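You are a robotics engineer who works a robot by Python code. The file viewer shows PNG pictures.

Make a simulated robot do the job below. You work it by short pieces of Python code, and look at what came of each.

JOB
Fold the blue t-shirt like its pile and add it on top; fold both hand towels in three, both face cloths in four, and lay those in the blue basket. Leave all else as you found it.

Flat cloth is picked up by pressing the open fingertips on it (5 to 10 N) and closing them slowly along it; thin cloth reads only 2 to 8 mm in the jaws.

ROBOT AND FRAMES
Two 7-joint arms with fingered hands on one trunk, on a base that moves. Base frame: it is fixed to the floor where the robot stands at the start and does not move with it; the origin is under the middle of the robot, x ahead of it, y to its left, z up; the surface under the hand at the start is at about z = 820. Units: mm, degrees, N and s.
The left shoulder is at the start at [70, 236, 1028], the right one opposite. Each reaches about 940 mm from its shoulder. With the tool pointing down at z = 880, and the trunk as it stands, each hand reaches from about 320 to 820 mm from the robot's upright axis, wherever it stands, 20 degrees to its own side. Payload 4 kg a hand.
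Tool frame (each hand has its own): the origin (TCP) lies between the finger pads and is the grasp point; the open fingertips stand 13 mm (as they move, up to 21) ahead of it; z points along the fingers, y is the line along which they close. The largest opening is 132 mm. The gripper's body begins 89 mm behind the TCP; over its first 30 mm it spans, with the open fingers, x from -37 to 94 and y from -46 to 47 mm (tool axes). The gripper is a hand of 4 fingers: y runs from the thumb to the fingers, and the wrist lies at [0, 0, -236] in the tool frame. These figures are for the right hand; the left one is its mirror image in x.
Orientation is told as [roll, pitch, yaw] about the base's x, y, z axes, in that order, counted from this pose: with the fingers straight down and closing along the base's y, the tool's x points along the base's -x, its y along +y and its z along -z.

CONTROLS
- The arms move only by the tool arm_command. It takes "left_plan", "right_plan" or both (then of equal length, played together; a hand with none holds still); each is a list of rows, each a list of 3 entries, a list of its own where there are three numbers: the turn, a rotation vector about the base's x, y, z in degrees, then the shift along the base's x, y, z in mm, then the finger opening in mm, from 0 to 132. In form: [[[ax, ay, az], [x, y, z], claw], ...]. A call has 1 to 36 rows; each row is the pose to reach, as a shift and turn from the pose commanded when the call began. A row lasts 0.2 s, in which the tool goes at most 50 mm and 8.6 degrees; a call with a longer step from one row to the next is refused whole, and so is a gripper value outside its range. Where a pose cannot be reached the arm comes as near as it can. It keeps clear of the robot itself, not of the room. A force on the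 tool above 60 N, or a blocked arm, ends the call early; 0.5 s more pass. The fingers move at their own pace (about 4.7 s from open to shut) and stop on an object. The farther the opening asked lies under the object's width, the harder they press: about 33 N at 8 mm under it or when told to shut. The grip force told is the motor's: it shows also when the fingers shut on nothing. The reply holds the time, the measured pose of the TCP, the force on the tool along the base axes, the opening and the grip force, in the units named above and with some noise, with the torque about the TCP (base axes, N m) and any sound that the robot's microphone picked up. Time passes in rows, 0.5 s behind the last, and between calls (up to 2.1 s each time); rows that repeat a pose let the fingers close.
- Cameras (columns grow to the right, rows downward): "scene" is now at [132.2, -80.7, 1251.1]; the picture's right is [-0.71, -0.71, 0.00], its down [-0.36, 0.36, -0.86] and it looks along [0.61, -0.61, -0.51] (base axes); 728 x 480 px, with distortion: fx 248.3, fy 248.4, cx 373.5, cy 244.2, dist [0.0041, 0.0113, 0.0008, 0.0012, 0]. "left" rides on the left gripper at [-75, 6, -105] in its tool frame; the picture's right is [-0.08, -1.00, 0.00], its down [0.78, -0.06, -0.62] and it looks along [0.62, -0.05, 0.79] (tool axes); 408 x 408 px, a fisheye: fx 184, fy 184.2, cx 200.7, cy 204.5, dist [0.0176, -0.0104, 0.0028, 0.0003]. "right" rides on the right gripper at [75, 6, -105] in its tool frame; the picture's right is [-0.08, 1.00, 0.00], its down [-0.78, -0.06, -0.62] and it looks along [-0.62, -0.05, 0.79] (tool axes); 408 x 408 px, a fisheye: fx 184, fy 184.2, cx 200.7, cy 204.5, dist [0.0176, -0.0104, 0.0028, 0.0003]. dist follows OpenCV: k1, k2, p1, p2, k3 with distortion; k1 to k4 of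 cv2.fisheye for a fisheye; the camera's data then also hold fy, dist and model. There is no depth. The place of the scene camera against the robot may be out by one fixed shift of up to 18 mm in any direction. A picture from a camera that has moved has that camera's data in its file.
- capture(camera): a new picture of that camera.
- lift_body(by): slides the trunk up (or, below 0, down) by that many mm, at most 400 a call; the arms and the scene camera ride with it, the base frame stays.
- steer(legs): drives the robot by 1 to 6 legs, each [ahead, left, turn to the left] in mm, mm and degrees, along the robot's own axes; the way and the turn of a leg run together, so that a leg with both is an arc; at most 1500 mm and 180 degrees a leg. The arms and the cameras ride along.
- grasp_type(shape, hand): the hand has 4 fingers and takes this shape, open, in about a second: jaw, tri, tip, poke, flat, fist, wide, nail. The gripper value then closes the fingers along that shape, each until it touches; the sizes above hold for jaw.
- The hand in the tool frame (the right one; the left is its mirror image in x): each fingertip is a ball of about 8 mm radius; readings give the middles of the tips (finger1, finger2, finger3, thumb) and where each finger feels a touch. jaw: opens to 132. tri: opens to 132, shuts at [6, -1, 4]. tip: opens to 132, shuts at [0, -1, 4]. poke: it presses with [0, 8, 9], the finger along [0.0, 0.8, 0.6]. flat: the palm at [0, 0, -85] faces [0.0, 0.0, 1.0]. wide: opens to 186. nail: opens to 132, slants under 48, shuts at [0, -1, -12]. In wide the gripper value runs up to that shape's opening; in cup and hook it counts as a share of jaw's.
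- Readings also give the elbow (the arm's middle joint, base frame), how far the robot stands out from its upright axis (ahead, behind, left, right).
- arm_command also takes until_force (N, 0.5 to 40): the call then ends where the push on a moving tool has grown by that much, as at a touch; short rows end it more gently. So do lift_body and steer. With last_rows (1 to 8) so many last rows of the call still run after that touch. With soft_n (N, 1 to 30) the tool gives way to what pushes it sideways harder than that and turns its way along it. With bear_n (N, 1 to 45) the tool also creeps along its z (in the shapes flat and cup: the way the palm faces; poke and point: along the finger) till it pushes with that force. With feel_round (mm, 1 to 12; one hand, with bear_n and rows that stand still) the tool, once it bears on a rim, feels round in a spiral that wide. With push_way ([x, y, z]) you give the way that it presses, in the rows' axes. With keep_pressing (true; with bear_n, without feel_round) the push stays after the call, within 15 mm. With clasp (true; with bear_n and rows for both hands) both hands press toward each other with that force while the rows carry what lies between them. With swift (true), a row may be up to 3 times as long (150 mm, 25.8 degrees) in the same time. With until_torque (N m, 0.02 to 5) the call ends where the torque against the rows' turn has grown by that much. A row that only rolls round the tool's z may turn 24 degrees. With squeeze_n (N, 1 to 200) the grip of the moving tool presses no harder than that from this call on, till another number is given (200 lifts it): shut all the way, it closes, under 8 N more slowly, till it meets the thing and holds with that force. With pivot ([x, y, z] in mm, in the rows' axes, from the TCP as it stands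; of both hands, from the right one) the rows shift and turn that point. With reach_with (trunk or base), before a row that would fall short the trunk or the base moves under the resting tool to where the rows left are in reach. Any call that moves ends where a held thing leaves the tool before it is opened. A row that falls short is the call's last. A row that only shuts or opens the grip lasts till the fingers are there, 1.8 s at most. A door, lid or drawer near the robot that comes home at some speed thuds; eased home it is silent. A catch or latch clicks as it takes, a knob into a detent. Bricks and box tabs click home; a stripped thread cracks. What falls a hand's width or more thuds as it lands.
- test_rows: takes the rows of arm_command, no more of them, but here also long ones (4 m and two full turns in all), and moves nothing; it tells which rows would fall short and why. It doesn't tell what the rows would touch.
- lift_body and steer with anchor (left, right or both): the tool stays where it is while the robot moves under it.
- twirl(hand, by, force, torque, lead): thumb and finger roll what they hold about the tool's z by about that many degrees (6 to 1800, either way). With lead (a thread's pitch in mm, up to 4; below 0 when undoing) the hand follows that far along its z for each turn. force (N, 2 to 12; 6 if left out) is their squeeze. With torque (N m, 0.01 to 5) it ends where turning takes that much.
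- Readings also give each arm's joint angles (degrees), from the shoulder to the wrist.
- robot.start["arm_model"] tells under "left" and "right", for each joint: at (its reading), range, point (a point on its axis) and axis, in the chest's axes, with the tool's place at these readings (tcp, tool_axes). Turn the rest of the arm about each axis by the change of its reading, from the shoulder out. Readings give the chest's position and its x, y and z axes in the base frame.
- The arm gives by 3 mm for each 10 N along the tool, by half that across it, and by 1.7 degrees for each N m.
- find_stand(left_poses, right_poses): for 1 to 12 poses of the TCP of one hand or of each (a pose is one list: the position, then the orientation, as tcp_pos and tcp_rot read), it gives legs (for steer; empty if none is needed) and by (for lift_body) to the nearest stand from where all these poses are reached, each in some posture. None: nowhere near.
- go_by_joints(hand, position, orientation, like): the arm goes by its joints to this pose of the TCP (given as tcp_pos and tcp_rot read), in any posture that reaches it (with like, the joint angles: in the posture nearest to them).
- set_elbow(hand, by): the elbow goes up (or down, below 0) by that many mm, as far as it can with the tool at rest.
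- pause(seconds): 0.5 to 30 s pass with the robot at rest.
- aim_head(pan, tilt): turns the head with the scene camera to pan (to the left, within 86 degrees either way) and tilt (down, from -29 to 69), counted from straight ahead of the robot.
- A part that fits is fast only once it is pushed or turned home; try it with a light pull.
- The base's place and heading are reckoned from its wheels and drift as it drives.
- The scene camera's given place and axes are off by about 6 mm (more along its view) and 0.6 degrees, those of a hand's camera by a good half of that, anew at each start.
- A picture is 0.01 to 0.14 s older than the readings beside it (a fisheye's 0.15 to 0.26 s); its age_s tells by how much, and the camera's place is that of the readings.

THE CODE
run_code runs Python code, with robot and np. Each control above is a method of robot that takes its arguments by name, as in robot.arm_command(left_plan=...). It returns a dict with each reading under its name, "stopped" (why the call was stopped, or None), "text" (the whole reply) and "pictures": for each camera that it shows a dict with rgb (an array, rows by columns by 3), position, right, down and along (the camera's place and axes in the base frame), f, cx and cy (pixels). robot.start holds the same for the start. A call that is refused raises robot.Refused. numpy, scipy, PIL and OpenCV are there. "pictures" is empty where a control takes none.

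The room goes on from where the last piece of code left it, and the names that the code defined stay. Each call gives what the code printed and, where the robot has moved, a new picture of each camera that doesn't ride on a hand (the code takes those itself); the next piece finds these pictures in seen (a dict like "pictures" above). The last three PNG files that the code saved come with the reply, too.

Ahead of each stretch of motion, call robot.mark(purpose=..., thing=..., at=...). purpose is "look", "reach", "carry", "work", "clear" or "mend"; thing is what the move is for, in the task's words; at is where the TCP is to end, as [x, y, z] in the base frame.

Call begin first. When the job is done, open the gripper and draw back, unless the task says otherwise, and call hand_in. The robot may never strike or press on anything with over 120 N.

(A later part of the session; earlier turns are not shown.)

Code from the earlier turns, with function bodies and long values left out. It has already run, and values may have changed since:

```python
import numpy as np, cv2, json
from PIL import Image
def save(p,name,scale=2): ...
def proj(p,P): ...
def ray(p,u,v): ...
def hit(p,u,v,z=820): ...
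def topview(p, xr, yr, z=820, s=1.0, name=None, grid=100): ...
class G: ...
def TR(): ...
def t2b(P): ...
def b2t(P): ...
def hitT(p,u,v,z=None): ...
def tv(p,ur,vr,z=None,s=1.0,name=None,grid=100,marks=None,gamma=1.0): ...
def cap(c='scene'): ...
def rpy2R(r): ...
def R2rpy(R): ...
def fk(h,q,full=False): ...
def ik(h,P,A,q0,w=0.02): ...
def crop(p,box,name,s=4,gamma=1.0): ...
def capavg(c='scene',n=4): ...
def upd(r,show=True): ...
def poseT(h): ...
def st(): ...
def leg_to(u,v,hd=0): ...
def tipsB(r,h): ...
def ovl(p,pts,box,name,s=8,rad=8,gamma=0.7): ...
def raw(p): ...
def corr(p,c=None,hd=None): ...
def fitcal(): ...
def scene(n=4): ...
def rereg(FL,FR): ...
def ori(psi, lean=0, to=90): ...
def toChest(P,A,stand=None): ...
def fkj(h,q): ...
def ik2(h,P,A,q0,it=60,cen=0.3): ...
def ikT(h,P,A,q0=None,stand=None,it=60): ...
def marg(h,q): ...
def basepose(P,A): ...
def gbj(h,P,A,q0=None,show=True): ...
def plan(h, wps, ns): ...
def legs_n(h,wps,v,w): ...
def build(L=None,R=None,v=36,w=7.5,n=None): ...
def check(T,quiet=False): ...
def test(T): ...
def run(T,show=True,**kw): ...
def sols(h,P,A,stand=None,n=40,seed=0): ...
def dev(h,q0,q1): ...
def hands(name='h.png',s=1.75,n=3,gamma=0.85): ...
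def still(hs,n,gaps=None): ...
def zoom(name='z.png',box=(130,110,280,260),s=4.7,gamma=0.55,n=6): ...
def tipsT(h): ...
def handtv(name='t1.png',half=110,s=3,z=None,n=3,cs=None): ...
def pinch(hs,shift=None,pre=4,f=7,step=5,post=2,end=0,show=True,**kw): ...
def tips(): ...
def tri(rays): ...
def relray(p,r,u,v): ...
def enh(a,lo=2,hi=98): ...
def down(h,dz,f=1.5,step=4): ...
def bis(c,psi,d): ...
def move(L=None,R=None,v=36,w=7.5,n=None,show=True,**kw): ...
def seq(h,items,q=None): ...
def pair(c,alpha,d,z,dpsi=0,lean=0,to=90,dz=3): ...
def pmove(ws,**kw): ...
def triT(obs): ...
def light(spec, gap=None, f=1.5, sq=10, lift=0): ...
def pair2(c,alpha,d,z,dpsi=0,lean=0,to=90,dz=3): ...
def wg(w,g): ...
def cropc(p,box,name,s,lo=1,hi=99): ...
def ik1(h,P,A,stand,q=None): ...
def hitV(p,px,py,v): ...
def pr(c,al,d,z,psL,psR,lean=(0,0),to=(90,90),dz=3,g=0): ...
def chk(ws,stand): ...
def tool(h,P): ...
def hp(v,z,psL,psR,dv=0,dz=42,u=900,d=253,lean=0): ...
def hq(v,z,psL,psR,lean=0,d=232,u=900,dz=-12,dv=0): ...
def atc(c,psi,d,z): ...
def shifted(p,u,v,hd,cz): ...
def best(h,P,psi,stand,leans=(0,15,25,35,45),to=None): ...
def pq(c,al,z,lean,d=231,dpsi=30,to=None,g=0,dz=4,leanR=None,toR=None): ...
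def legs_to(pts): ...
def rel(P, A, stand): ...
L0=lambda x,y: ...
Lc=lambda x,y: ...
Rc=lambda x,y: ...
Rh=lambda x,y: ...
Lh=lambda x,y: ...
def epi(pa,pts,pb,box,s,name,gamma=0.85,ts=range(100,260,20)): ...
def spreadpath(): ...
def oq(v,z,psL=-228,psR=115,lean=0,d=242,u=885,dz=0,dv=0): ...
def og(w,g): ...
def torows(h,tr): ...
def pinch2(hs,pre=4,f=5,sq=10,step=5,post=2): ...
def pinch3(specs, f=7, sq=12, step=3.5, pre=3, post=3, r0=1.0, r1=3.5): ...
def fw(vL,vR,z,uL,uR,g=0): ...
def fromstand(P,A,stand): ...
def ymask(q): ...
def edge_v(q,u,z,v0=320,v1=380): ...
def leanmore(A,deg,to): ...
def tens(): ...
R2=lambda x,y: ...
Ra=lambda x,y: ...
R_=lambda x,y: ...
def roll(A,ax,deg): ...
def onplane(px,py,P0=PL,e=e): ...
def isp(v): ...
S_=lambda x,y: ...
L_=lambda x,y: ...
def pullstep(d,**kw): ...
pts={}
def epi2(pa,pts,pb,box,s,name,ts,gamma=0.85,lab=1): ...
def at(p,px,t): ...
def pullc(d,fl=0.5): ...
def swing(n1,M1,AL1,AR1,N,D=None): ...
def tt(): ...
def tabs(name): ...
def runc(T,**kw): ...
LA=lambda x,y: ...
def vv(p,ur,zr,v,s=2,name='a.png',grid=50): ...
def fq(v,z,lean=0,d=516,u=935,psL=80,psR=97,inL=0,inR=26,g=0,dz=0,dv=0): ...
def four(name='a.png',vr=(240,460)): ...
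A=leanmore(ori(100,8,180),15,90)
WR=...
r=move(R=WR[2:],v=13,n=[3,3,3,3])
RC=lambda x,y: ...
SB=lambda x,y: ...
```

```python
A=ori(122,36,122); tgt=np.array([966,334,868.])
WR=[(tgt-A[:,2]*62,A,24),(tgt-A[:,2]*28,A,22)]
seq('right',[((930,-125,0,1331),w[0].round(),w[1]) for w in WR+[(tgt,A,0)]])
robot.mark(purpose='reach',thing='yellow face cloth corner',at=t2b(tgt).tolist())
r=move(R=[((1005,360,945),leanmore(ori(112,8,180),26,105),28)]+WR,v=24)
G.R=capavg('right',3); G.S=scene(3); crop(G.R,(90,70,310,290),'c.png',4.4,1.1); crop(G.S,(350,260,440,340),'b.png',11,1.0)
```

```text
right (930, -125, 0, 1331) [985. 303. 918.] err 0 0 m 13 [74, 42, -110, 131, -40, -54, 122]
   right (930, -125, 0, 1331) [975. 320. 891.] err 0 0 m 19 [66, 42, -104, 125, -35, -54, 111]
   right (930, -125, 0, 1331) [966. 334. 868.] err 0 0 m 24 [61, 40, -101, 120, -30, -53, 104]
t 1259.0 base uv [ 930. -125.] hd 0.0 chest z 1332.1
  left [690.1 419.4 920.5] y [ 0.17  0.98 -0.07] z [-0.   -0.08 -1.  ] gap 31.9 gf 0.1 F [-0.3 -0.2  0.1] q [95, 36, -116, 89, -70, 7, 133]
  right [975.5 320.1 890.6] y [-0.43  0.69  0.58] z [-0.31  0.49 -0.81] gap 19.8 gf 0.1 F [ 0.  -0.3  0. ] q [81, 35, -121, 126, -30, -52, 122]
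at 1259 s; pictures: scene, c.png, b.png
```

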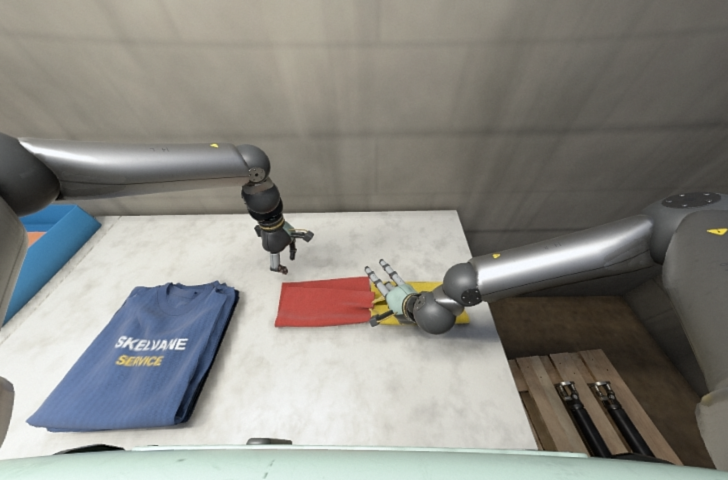

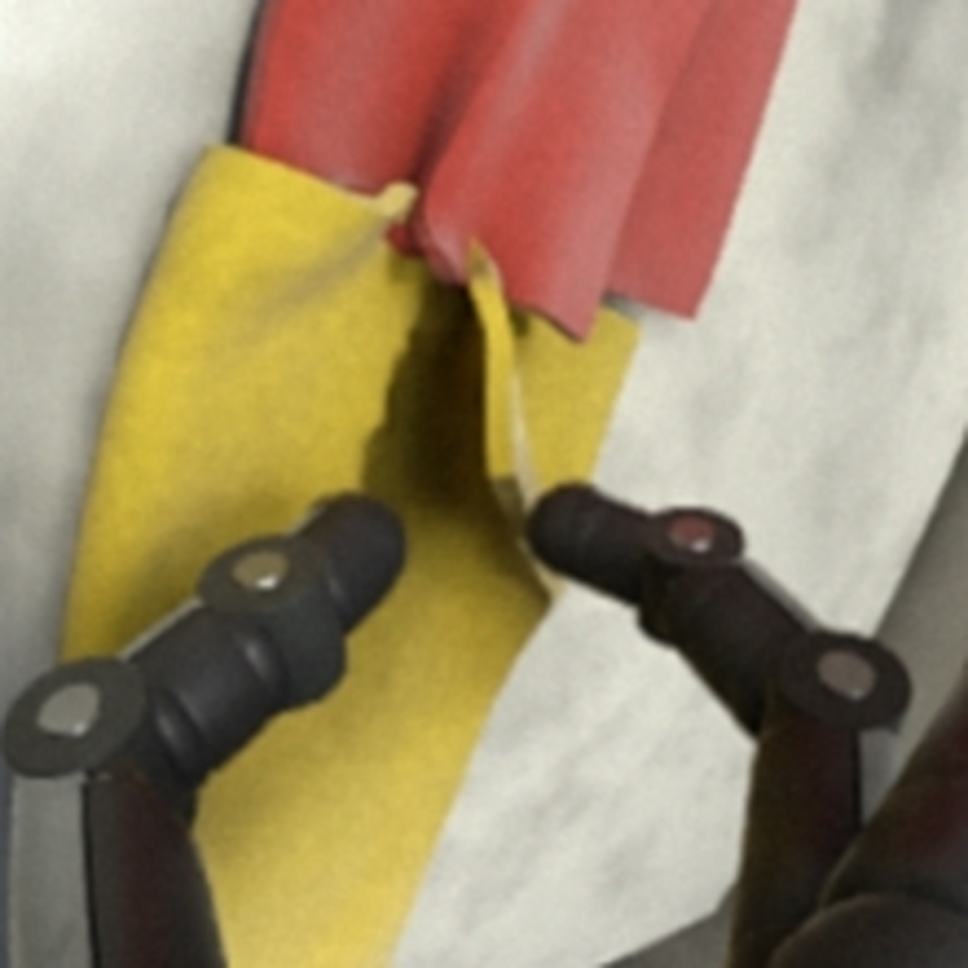

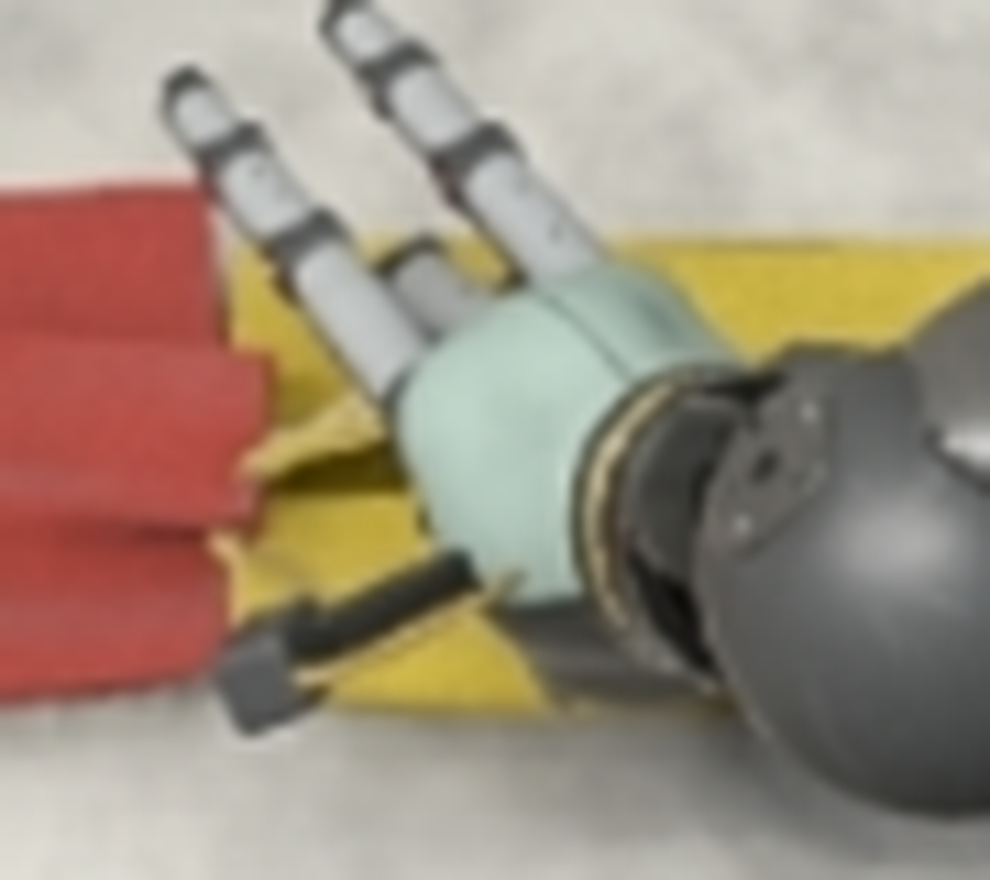

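```python
RC=lambda x,y:(90+x/4.4-.5,70+y/4.4-.5)
for t in (130,140,150,160): P=at(G.R,RC(500,482),t); print(t,P,tool('right',P))
PR,AR_=poseT('right')
```

```text
130 [964. 321. 887.] [9. 3. 7.]
140 [966. 327. 880.] [ 4.  3. 15.]
150 [968. 334. 872.] [-1.  2. 24.]
160 [969. 341. 865.] [-6.  2. 33.]
at 1259 s; pictures: none, as the robot has not moved
```

```python
tgt=np.array([962,338,871.])
r=move(R=[(tgt,AR_,21),(tgt,AR_,0),(tgt,AR_,0)],n=[3,5,2],squeeze_n=14)
G.R=capavg('right',3); crop(G.R,(90,70,310,290),'c.png',4.4,1.1)
```

```text
t 1262.3 base uv [ 930. -125.] hd 0.0 chest z 1332.4
  left [690.1 419.3 920.7] y [ 0.17  0.98 -0.07] z [-0.   -0.08 -1.  ] gap 31.9 gf 0.0 F [-0.1 -0.  -0.1] q [95, 36, -116, 89, -70, 7, 133]
  right [961.9 338.1 870.5] y [-0.43  0.69  0.58] z [-0.31  0.49 -0.81] gap 7.7 gf 14.2 F [ 0.3 -0.2  0.2] q [79, 32, -122, 120, -26, -50, 120]
at 1262 s; pictures: scene, c.png
```

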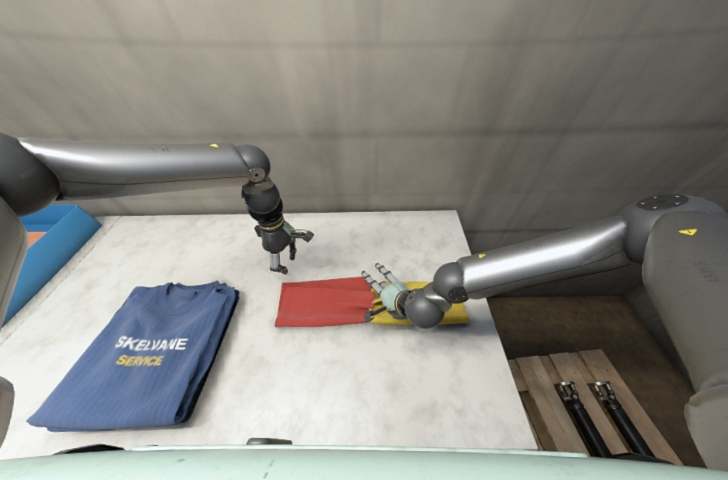

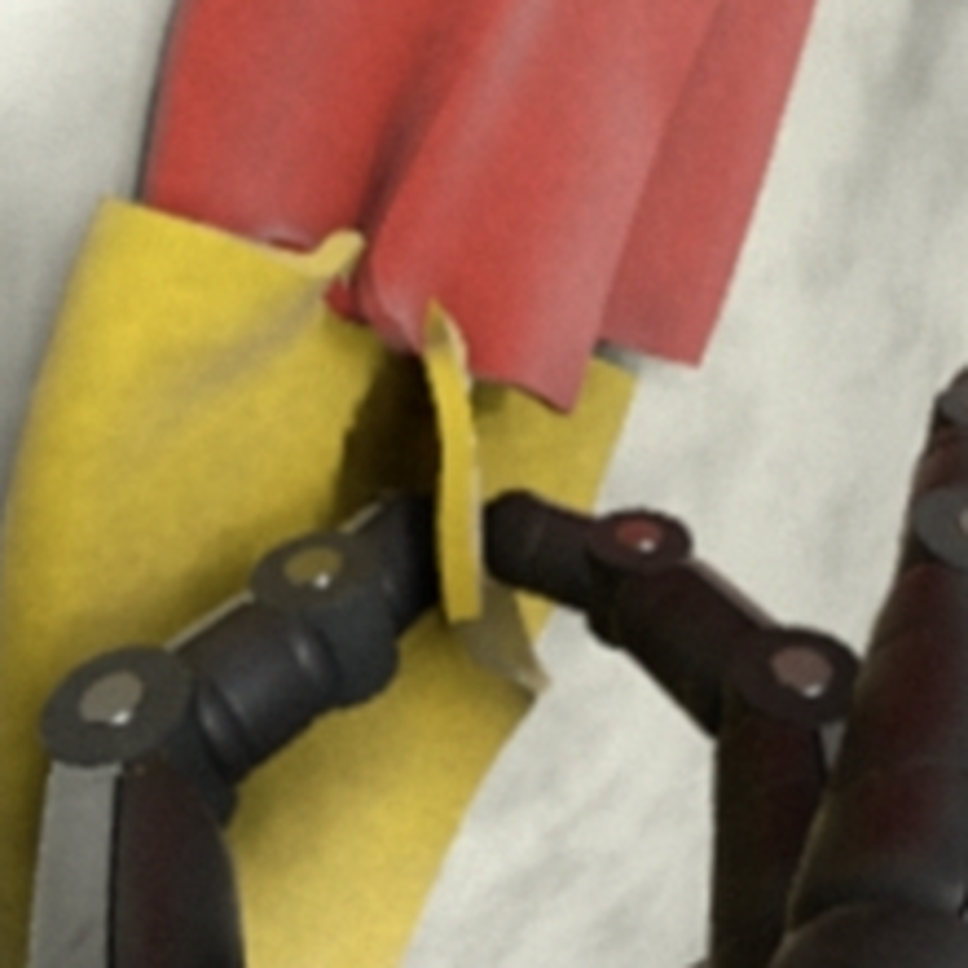

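```python
robot.mark(purpose='work',thing='yellow face cloth corner',at=t2b((950,392,864)).tolist())
WR=[((954,352,886),ori(118,16,118),0),((950,375,880),ori(112,-4,112),0),((950,392,866),ori(108,-16,108),0)]
r=move(R=WR,v=10)
G.S=scene(4); tv(G.S,(600,1280),(200,500),z=830,s=2,name='a.png',grid=50); hands()
```

```text
t 1264.7 base uv [ 930. -125.] hd 0.0 chest z 1331.9
  left [689.9 419.1 920.8] y [ 0.17  0.98 -0.07] z [-0.   -0.08 -1.  ] gap 31.9 gf 0.0 F [-0.1 -0.  -0.2] q [95, 36, -116, 90, -70, 7, 133]
  right [950.1 392.5 866.6] y [-0.3   0.92 -0.27] z [ 0.08 -0.26 -0.96] gap 7.3 gf 13.7 F [ 0.  -0.6  0.3] q [86, -4, -119, 58, -74, 22, 135]
at 1265 s; pictures: scene, a.png, h.png
```

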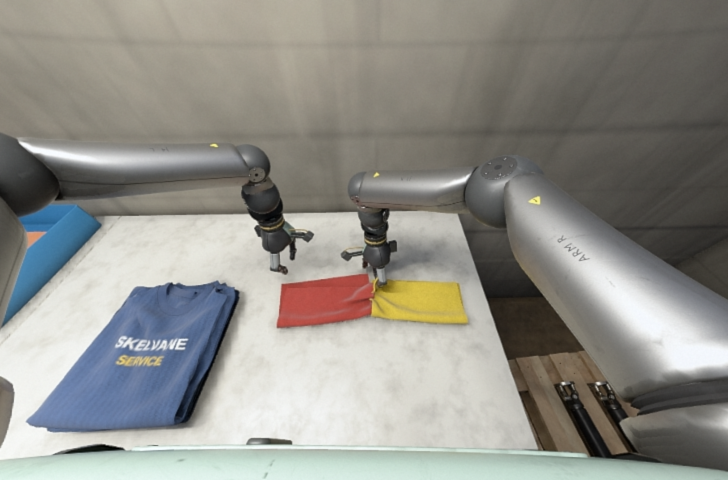

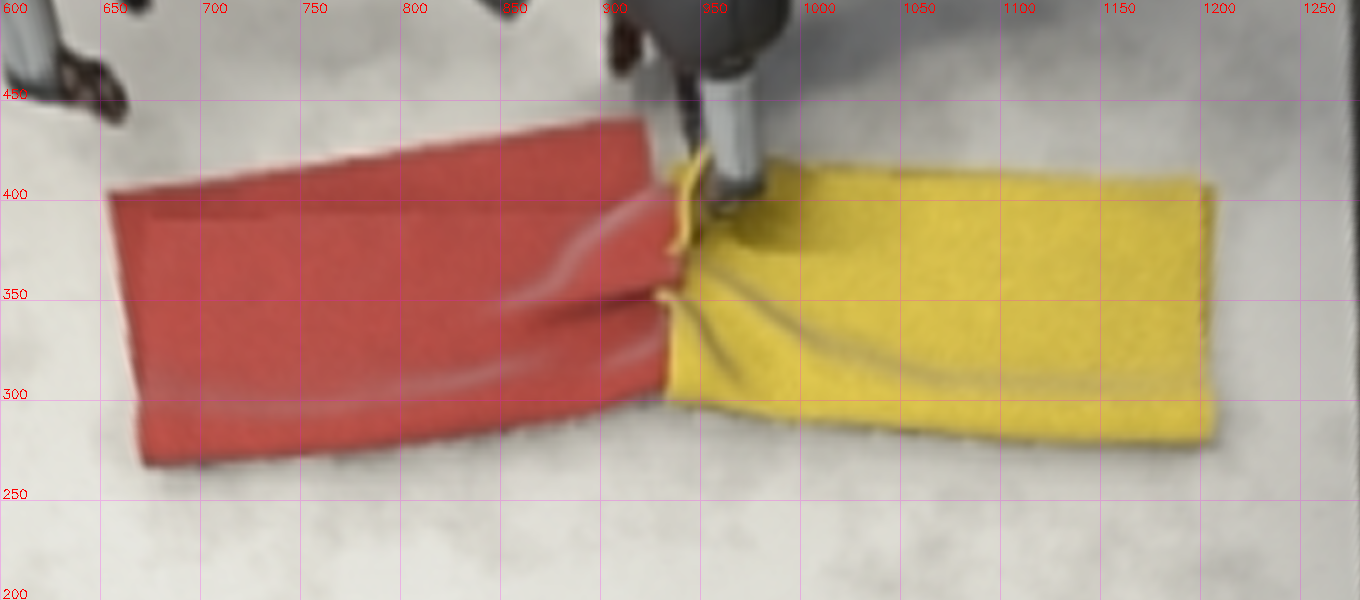

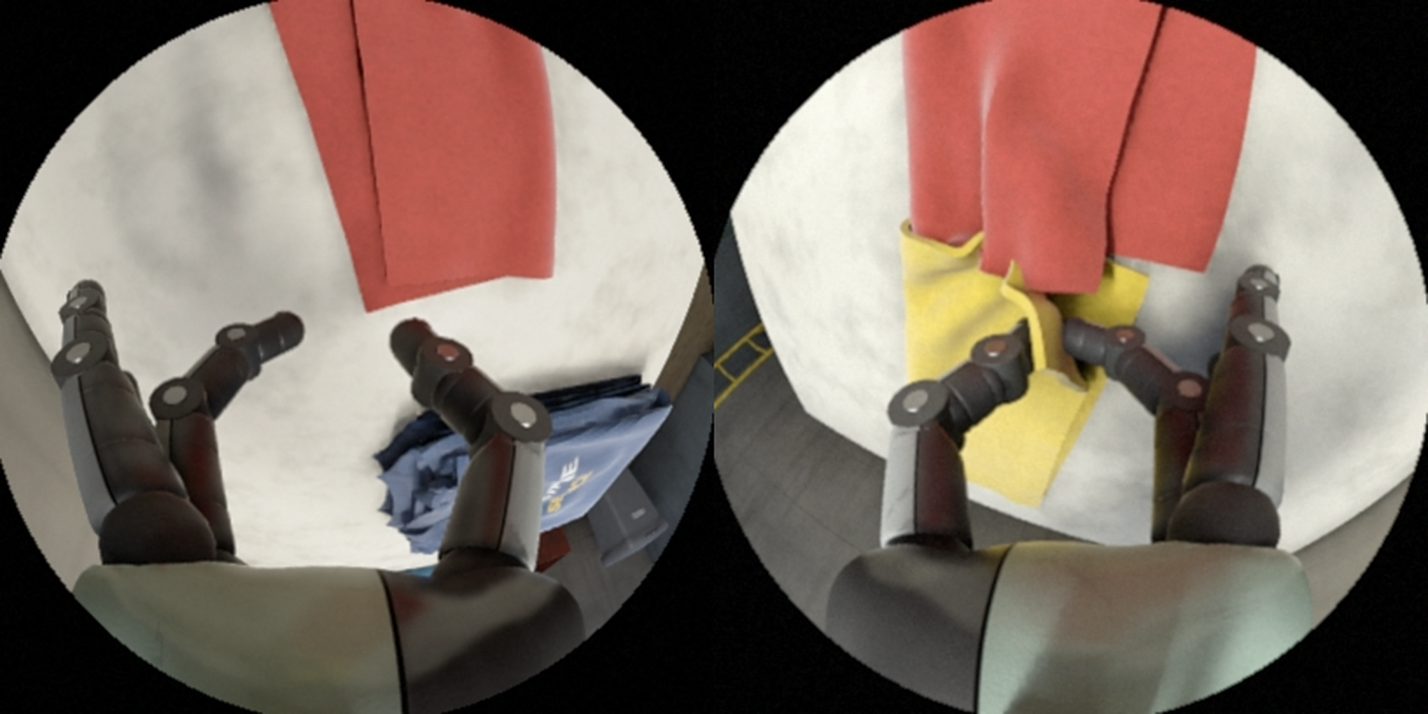

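```python
PR,AR_=poseT('right'); A=ori(105,-6,105)
robot.mark(purpose='clear',thing='yellow face cloth corner',at=t2b((1060,440,960)).tolist())
r=move(R=[((949,392,860),A,0),((949,396,858),A,28),((944,436,858),A,30),((955,446,900),A,30),((1040,430,960),ori(105,8,105),30)],v=18,n=[2,5,4,2,3])
G.S=scene(5); tv(G.S,(600,1280),(200,500),z=830,s=2,name='a.png',grid=50); hands()
```

```text
t 1270.1 base uv [ 930. -125.] hd 0.0 chest z 1327.8
  left [689.7 419.7 920.5] y [ 0.17  0.98 -0.07] z [-0.   -0.08 -1.  ] gap 31.9 gf 0.1 F [0.1 0.  0.1] q [95, 36, -116, 90, -70, 8, 133]
  right [1040.   430.1  959.5] y [-0.26  0.96  0.14] z [-0.03  0.13 -0.99] gap 28.4 gf 0.0 F [ 0.3 -0.4  0.1] q [99, 26, -113, 99, -66, -2, 148]
at 1270 s; pictures: scene, a.png, h.png
```

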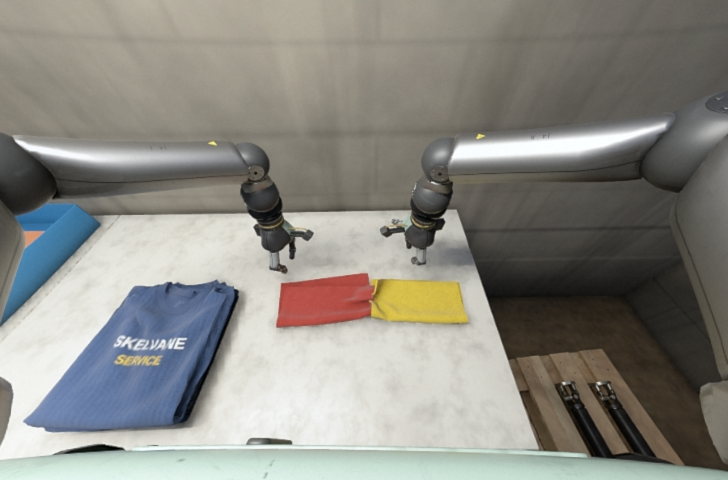

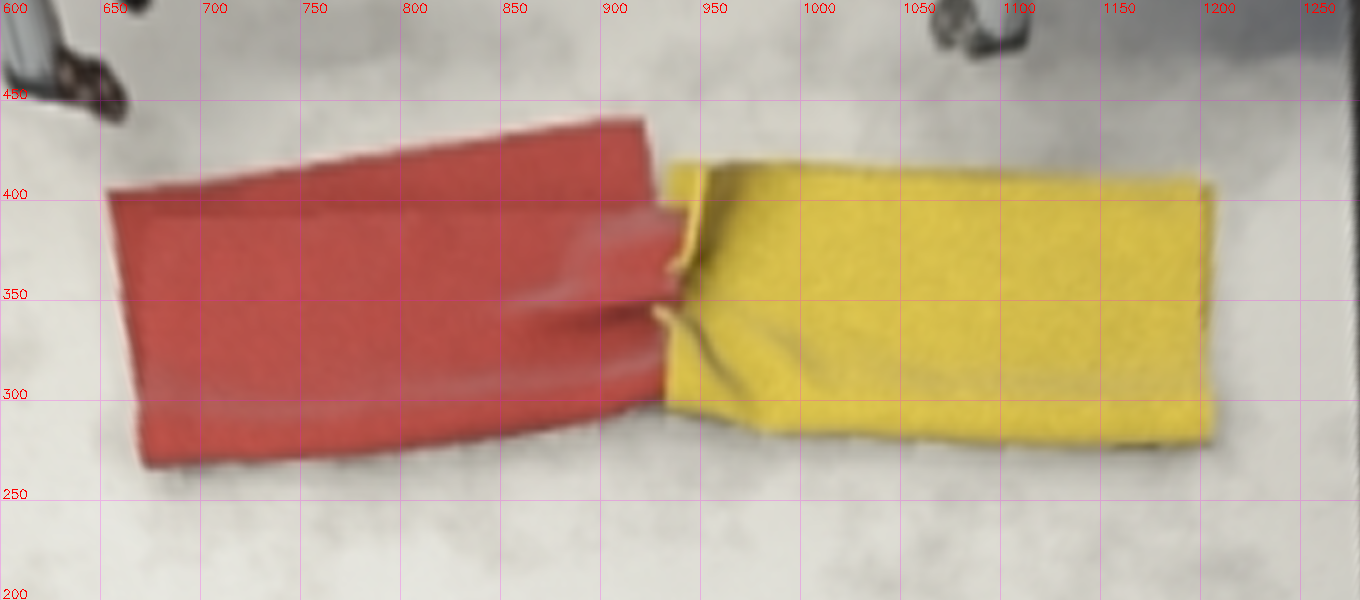

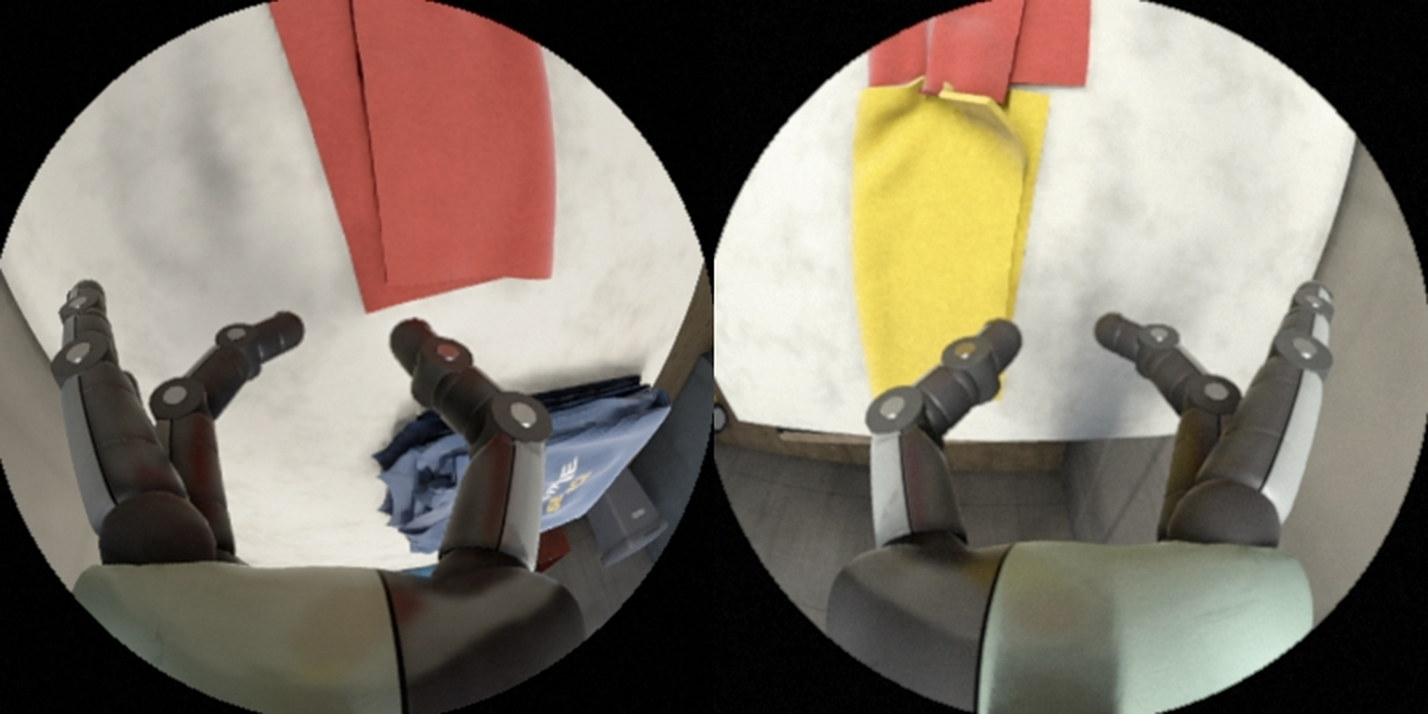

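```python
robot.mark(purpose='reach',thing='face cloths, outer ends',at=t2b((1183,352,838)).tolist())
WL=[((690,385,915),ori(45,4,45),45),((687,342,880),ori(7,10,7),58)]
WR=[((1130,395,930),ori(140,8,140),45),((1183,352,882),ori(178,10,178),58)]
r=move(L=WL,R=WR)
handtv('a.png',half=100,s=3.4,z=828); hands()
```

```text
t 1273.2 base uv [ 930. -125.] hd 0.0 chest z 1330.9
  left [687.9 341.6 880.5] y [0.98 0.12 0.18] z [ 0.18  0.02 -0.98] gap 57.4 gf 0.1 F [0.1 0.1 0.2] q [95, 52, -124, 110, -51, -2, 61]
  right [1183.1  351.7  881.9] y [-0.98  0.04  0.18] z [-0.18  0.01 -0.98] gap 57.4 gf 0.1 F [ 0.5 -0.2  0.3] q [95, 51, -124, 107, -52, 1, 55]
at 1273 s; pictures: scene, a.png, h.png
```

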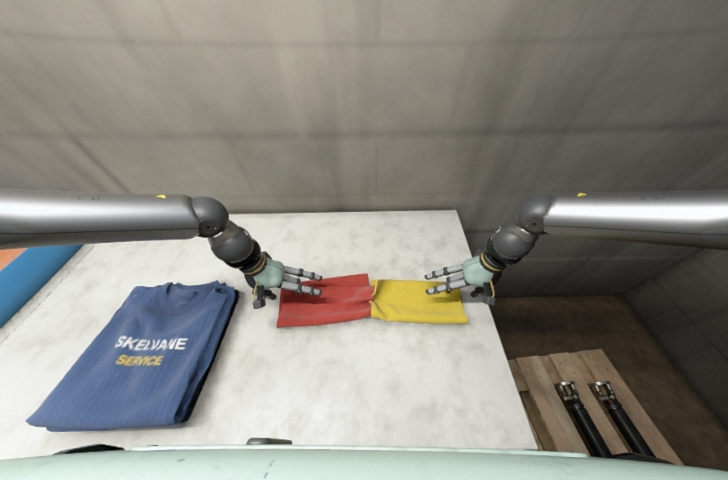

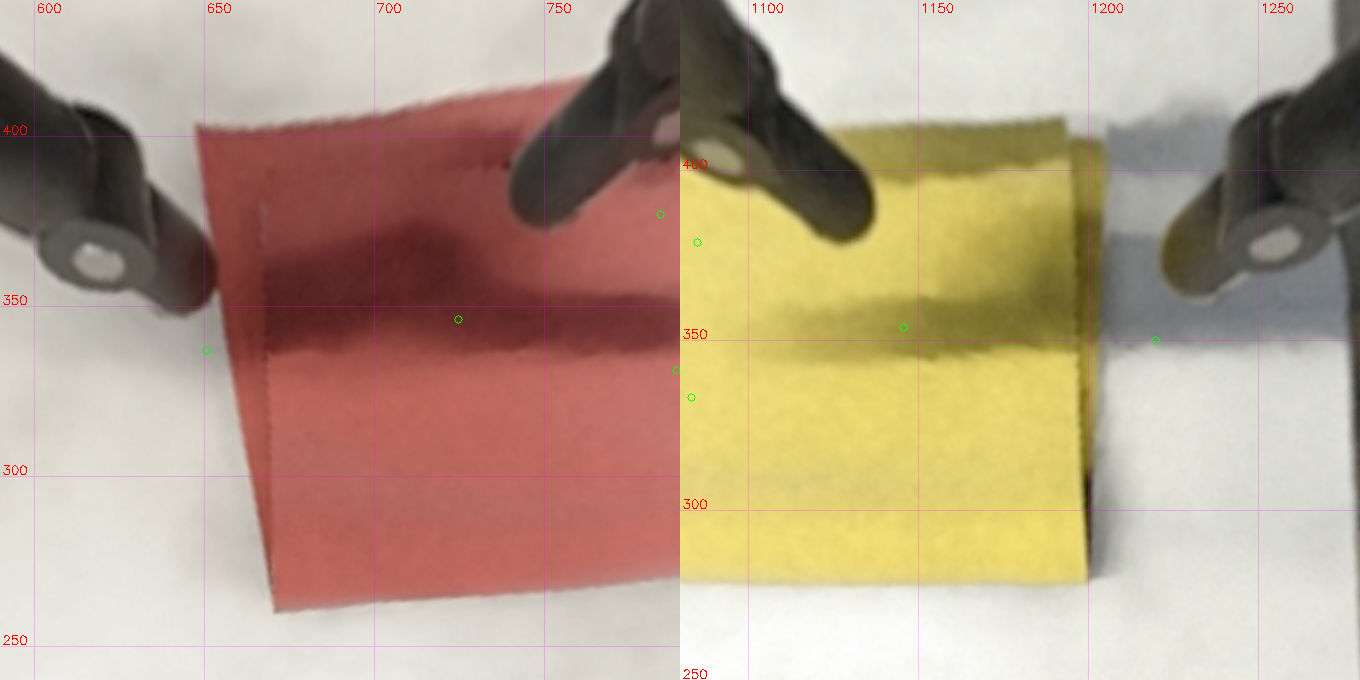

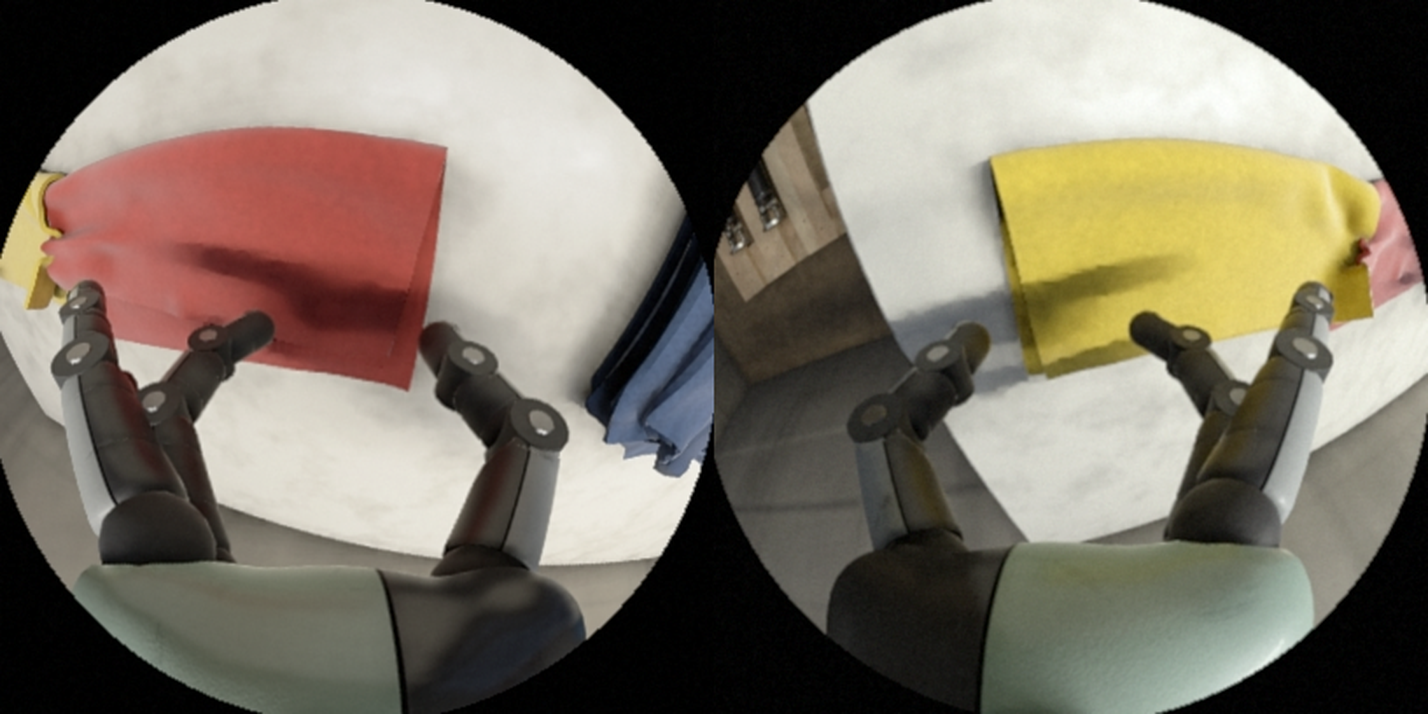

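```python
import inspect
st()
```

```text
t 1273.2 base uv [ 930. -125.] hd 0.0 chest z 1330.9
  left [687.9 341.6 880.5] y [0.98 0.12 0.18] z [ 0.18  0.02 -0.98] gap 57.4 gf 0.1 F [0.1 0.1 0.2] q [95, 52, -124, 110, -51, -2, 61]
  right [1183.1  351.7  881.9] y [-0.98  0.04  0.18] z [-0.18  0.01 -0.98] gap 57.4 gf 0.1 F [ 0.5 -0.2  0.3] q [95, 51, -124, 107, -52, 1, 55]
at 1273 s; pictures: none, as the robot has not moved
```

```python
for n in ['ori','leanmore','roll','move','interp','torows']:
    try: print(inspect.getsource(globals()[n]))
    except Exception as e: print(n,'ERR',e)
four('a.png',vr=(230,470)); hands('h.png')
Image.fromarray(G.S['rgb']).resize((1456,960),Image.LANCZOS).save('s.png')
for h in ('left','right'): print(h,tipsT(h).round(1))
```

```text
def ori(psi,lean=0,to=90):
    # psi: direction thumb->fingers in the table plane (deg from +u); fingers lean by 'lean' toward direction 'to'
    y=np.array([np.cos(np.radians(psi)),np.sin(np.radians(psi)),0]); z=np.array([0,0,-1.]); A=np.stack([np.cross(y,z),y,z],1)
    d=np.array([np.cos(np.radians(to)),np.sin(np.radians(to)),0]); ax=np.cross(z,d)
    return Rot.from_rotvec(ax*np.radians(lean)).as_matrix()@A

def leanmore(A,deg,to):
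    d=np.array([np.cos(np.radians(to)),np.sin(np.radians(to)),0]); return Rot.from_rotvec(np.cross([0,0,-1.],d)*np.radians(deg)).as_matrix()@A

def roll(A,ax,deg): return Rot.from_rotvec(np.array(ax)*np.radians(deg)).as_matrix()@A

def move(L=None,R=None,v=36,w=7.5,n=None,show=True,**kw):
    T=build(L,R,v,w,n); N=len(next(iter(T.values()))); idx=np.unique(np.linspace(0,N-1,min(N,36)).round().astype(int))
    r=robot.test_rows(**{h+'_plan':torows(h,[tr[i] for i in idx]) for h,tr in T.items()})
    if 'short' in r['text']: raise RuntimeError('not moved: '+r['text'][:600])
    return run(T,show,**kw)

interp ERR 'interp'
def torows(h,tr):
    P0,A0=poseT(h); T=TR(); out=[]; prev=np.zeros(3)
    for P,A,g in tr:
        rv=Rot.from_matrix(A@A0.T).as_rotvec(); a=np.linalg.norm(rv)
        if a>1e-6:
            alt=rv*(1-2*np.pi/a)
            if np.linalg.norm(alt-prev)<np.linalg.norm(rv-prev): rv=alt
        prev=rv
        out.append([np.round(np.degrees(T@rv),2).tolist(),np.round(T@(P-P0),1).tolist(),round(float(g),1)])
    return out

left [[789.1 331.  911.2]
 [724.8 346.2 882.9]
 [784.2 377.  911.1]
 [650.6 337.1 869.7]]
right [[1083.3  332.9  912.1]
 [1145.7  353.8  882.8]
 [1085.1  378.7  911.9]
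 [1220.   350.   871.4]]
at 1273 s; pictures: a.png, h.png, s.png
```

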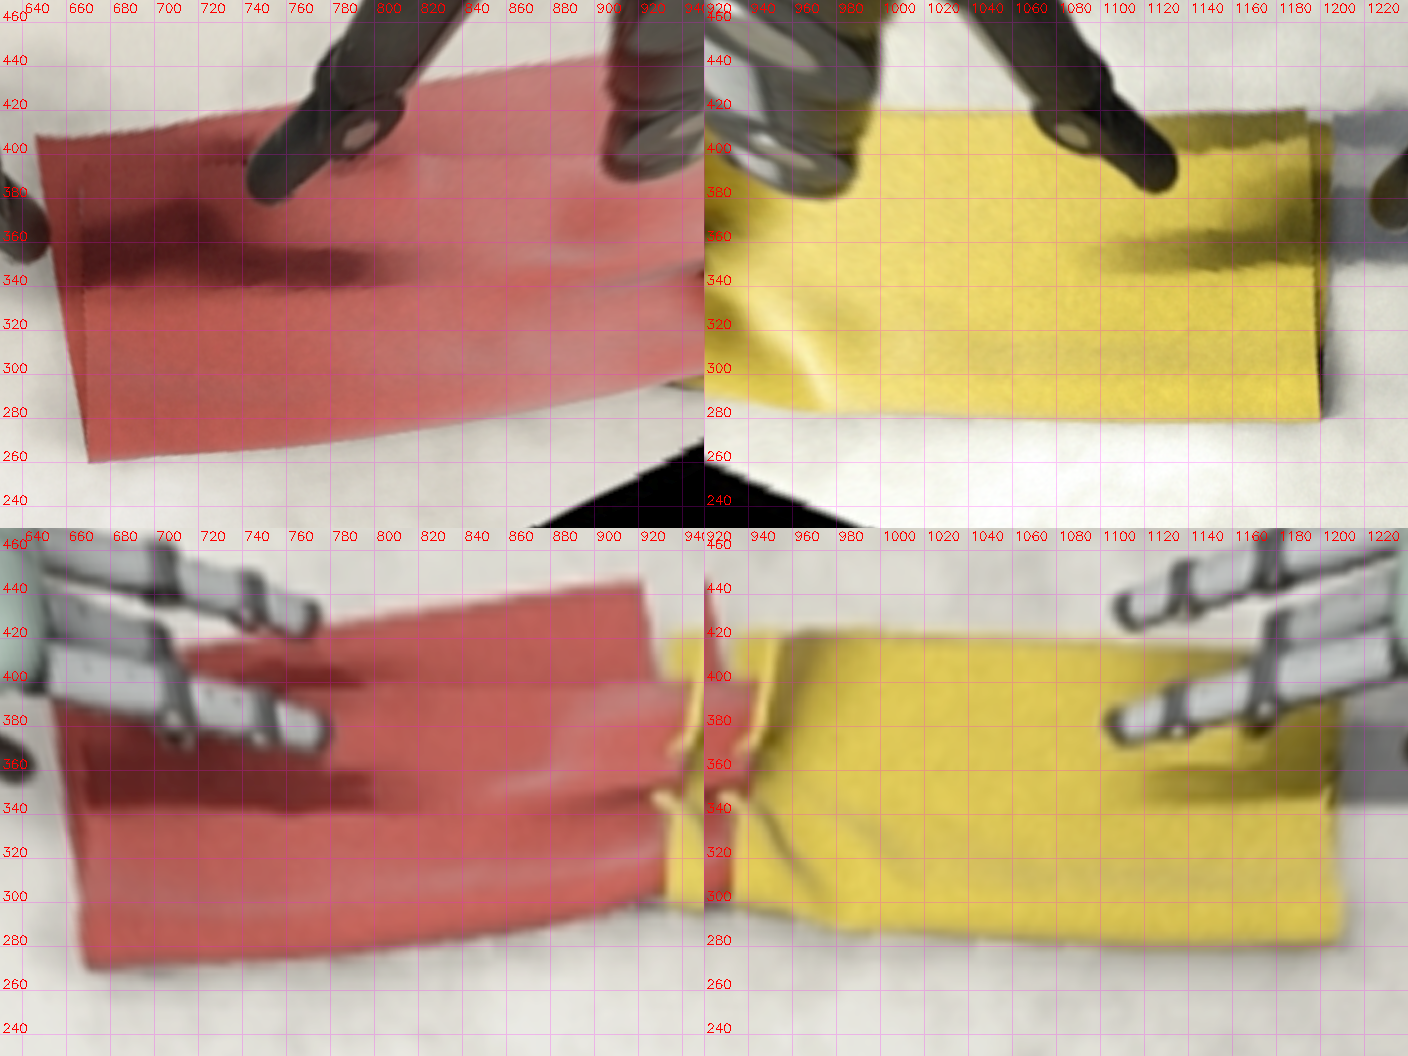

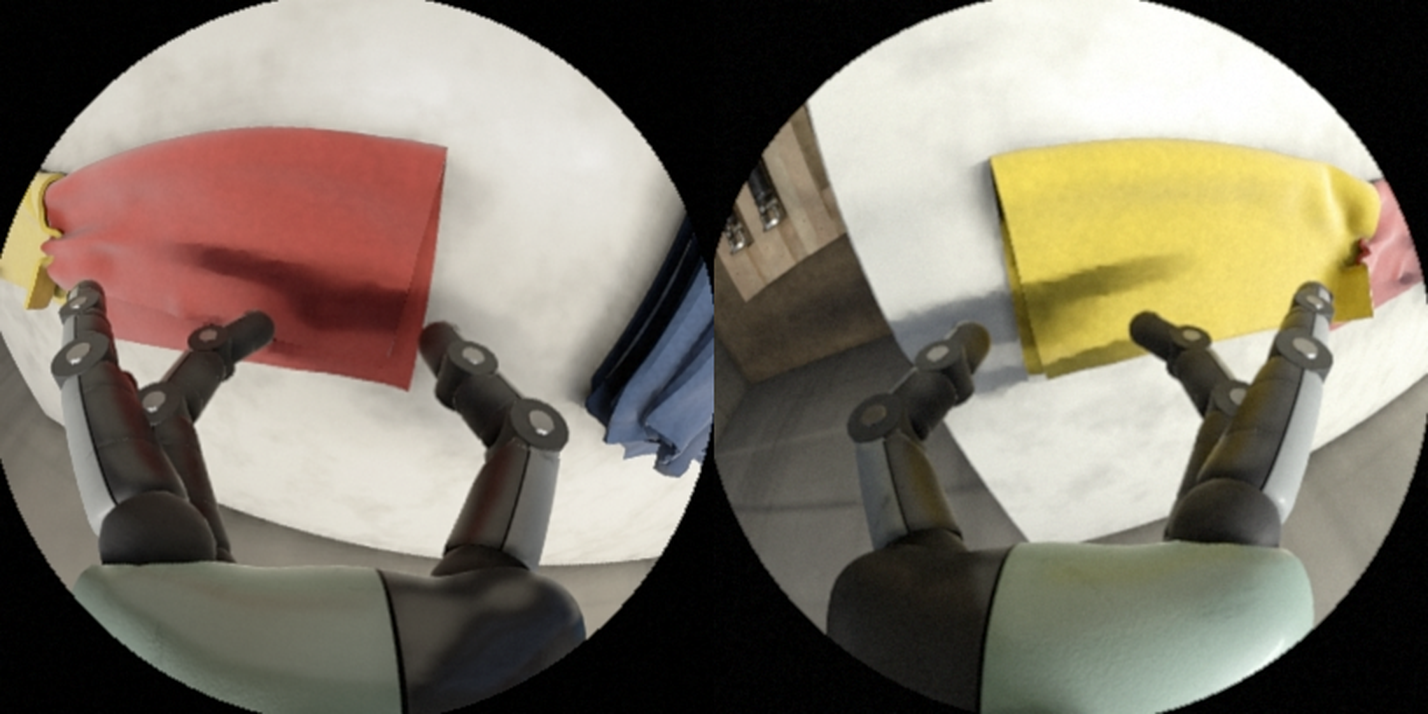

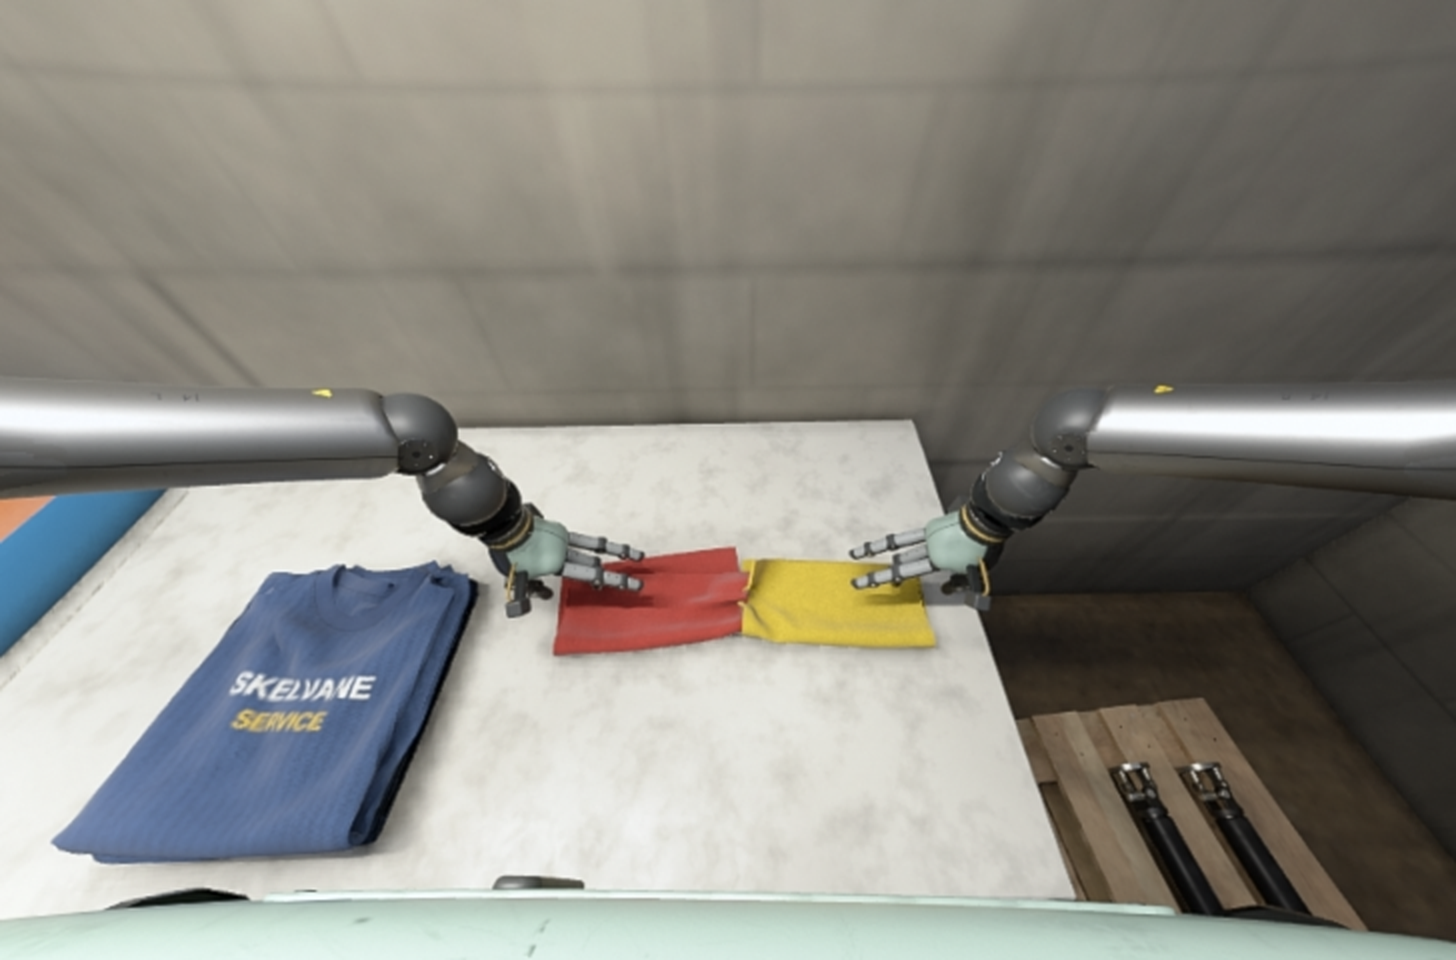

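```python
robot.mark(purpose="reach",thing="outer ends of both face cloths",at=t2b((680,341,840)).tolist())
AL=ori(7,11,7); AR=ori(178,11,178)
move(L=[((680,340,864),AL,56),((680,340,847),AL,56)],R=[((1180,350,865),AR,56),((1180,350,848),AR,56)],v=18,show=False)
st()
T={h:[(*poseT(h),56)]*4 for h in ('left','right')}
r=run(T,True,bear_n=5)
for h in ('left','right'): print(h,tipsT(h).round(1))
print(r['text'])
hands('h.png')
```

```text
t 1274.3 base uv [ 930. -125.] hd 0.0 chest z 1330.8
  left [679.9 341.1 846.6] y [0.97 0.12 0.19] z [ 0.19  0.02 -0.98] gap 56.1 gf 0.0 F [-0.2  0.   0.2] q [88, 53, -121, 106, -49, -4, 56]
  right [1179.7  350.5  847.8] y [-0.98  0.03  0.19] z [-0.19  0.01 -0.98] gap 56.1 gf 0.0 F [ 0.3 -0.3  0.2] q [90, 50, -124, 104, -48, -1, 53]
t 1275.4 base uv [ 930. -125.] hd 0.0 chest z 1331.0
  left [680.7 339.5 840.6] y [0.97 0.12 0.19] z [ 0.19  0.02 -0.98] gap 56.1 gf 0.1 F [-0.1 -0.1  0.2] q [87, 52, -121, 105, -49, -4, 56]
  right [1178.6  349.6  843.4] y [-0.98  0.03  0.18] z [-0.18  0.01 -0.98] gap 56.1 gf 0.0 F [ 1.1 -0.7  4.2] q [89, 49, -124, 103, -48, -2, 53]
   > right_touch: [-, -, -, [0.5, -42.0, 13.9]]
left [[781.6 328.9 872.2]
 [716.6 344.1 842.8]
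 [776.7 374.9 872. ]
 [644.2 334.9 830.1]]
right [[1079.1  330.   874. ]
 [1141.9  349.9  843.7]
 [1080.6  375.7  874. ]
 [1214.6  348.4  832.7]]
time_s: 1275.4
left_tcp_pos: [624.6, -866.3, 840.6]
left_tcp_rot: [10.9, -0.1, 165.8]
left_force: [-0.1, 0.1, 0.2]
left_mean force: [0.05, -0.13, 0.1]
left_wrist_torque: [-0.01, -0.01, 0.0]
left_finger_gap: 56.1
left_gripper_force: 0.1
left_shape: tip
left_fingertips: [[-22.8, 103.0, -12.3], [0.2, 35.9, 4.7], [23.4, 103.7, -12.0], [-0.1, -38.1, 3.4]]
left_joint angles: [86.9, 52.5, -120.9, 105.2, -48.8, -4.2, 56.3]
left_elbow: [563.1, -581.8, 1302.9]
right_tcp_pos: [453.9, -1334.1, 843.4]
right_tcp_rot: [10.6, -0.1, -23.2]
right_force: [-1.1, -0.8, 4.2]
right_mean force: [-0.61, -0.26, 1.37]
right_wrist_torque: [-0.16, 0.01, -0.02]
right_finger_gap: 56.1
right_gripper_force: 0.0
right_shape: tip
right_fingertips: [[23.0, 102.7, -12.0], [0.9, 36.1, 6.4], [-22.8, 102.8, -11.9], [-0.1, -37.4, 3.9]]
right_touch: [-, -, -, [0.5, -42.0, 13.9]]
right_joint angles: [89.3, 49.2, -123.5, 103.0, -48.1, -1.5, 52.7]
right_elbow: [221.0, -1497.0, 1311.0]
left joints allow a turn about the tool's z of: [230.0, -120.0]
right joints allow a turn about the tool's z of: [130.0, -230.0]
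trunk travel left (down, up): [-811.0, 129.0]
robot x, y, heading: [101.1, -930.9, -21.2]
stands out: [530.0, 290.0, 580.0, 560.0]
chest position: [105.6, -934.5, 1331.0]
chest axes: [[0.9314, -0.3639, -0.003], [0.3639, 0.9314, -0.0002], [0.0029, -0.0009, 1.0]]
head pan, tilt: [0.0, 51.0]
at 1275 s; pictures: scene, h.png
```

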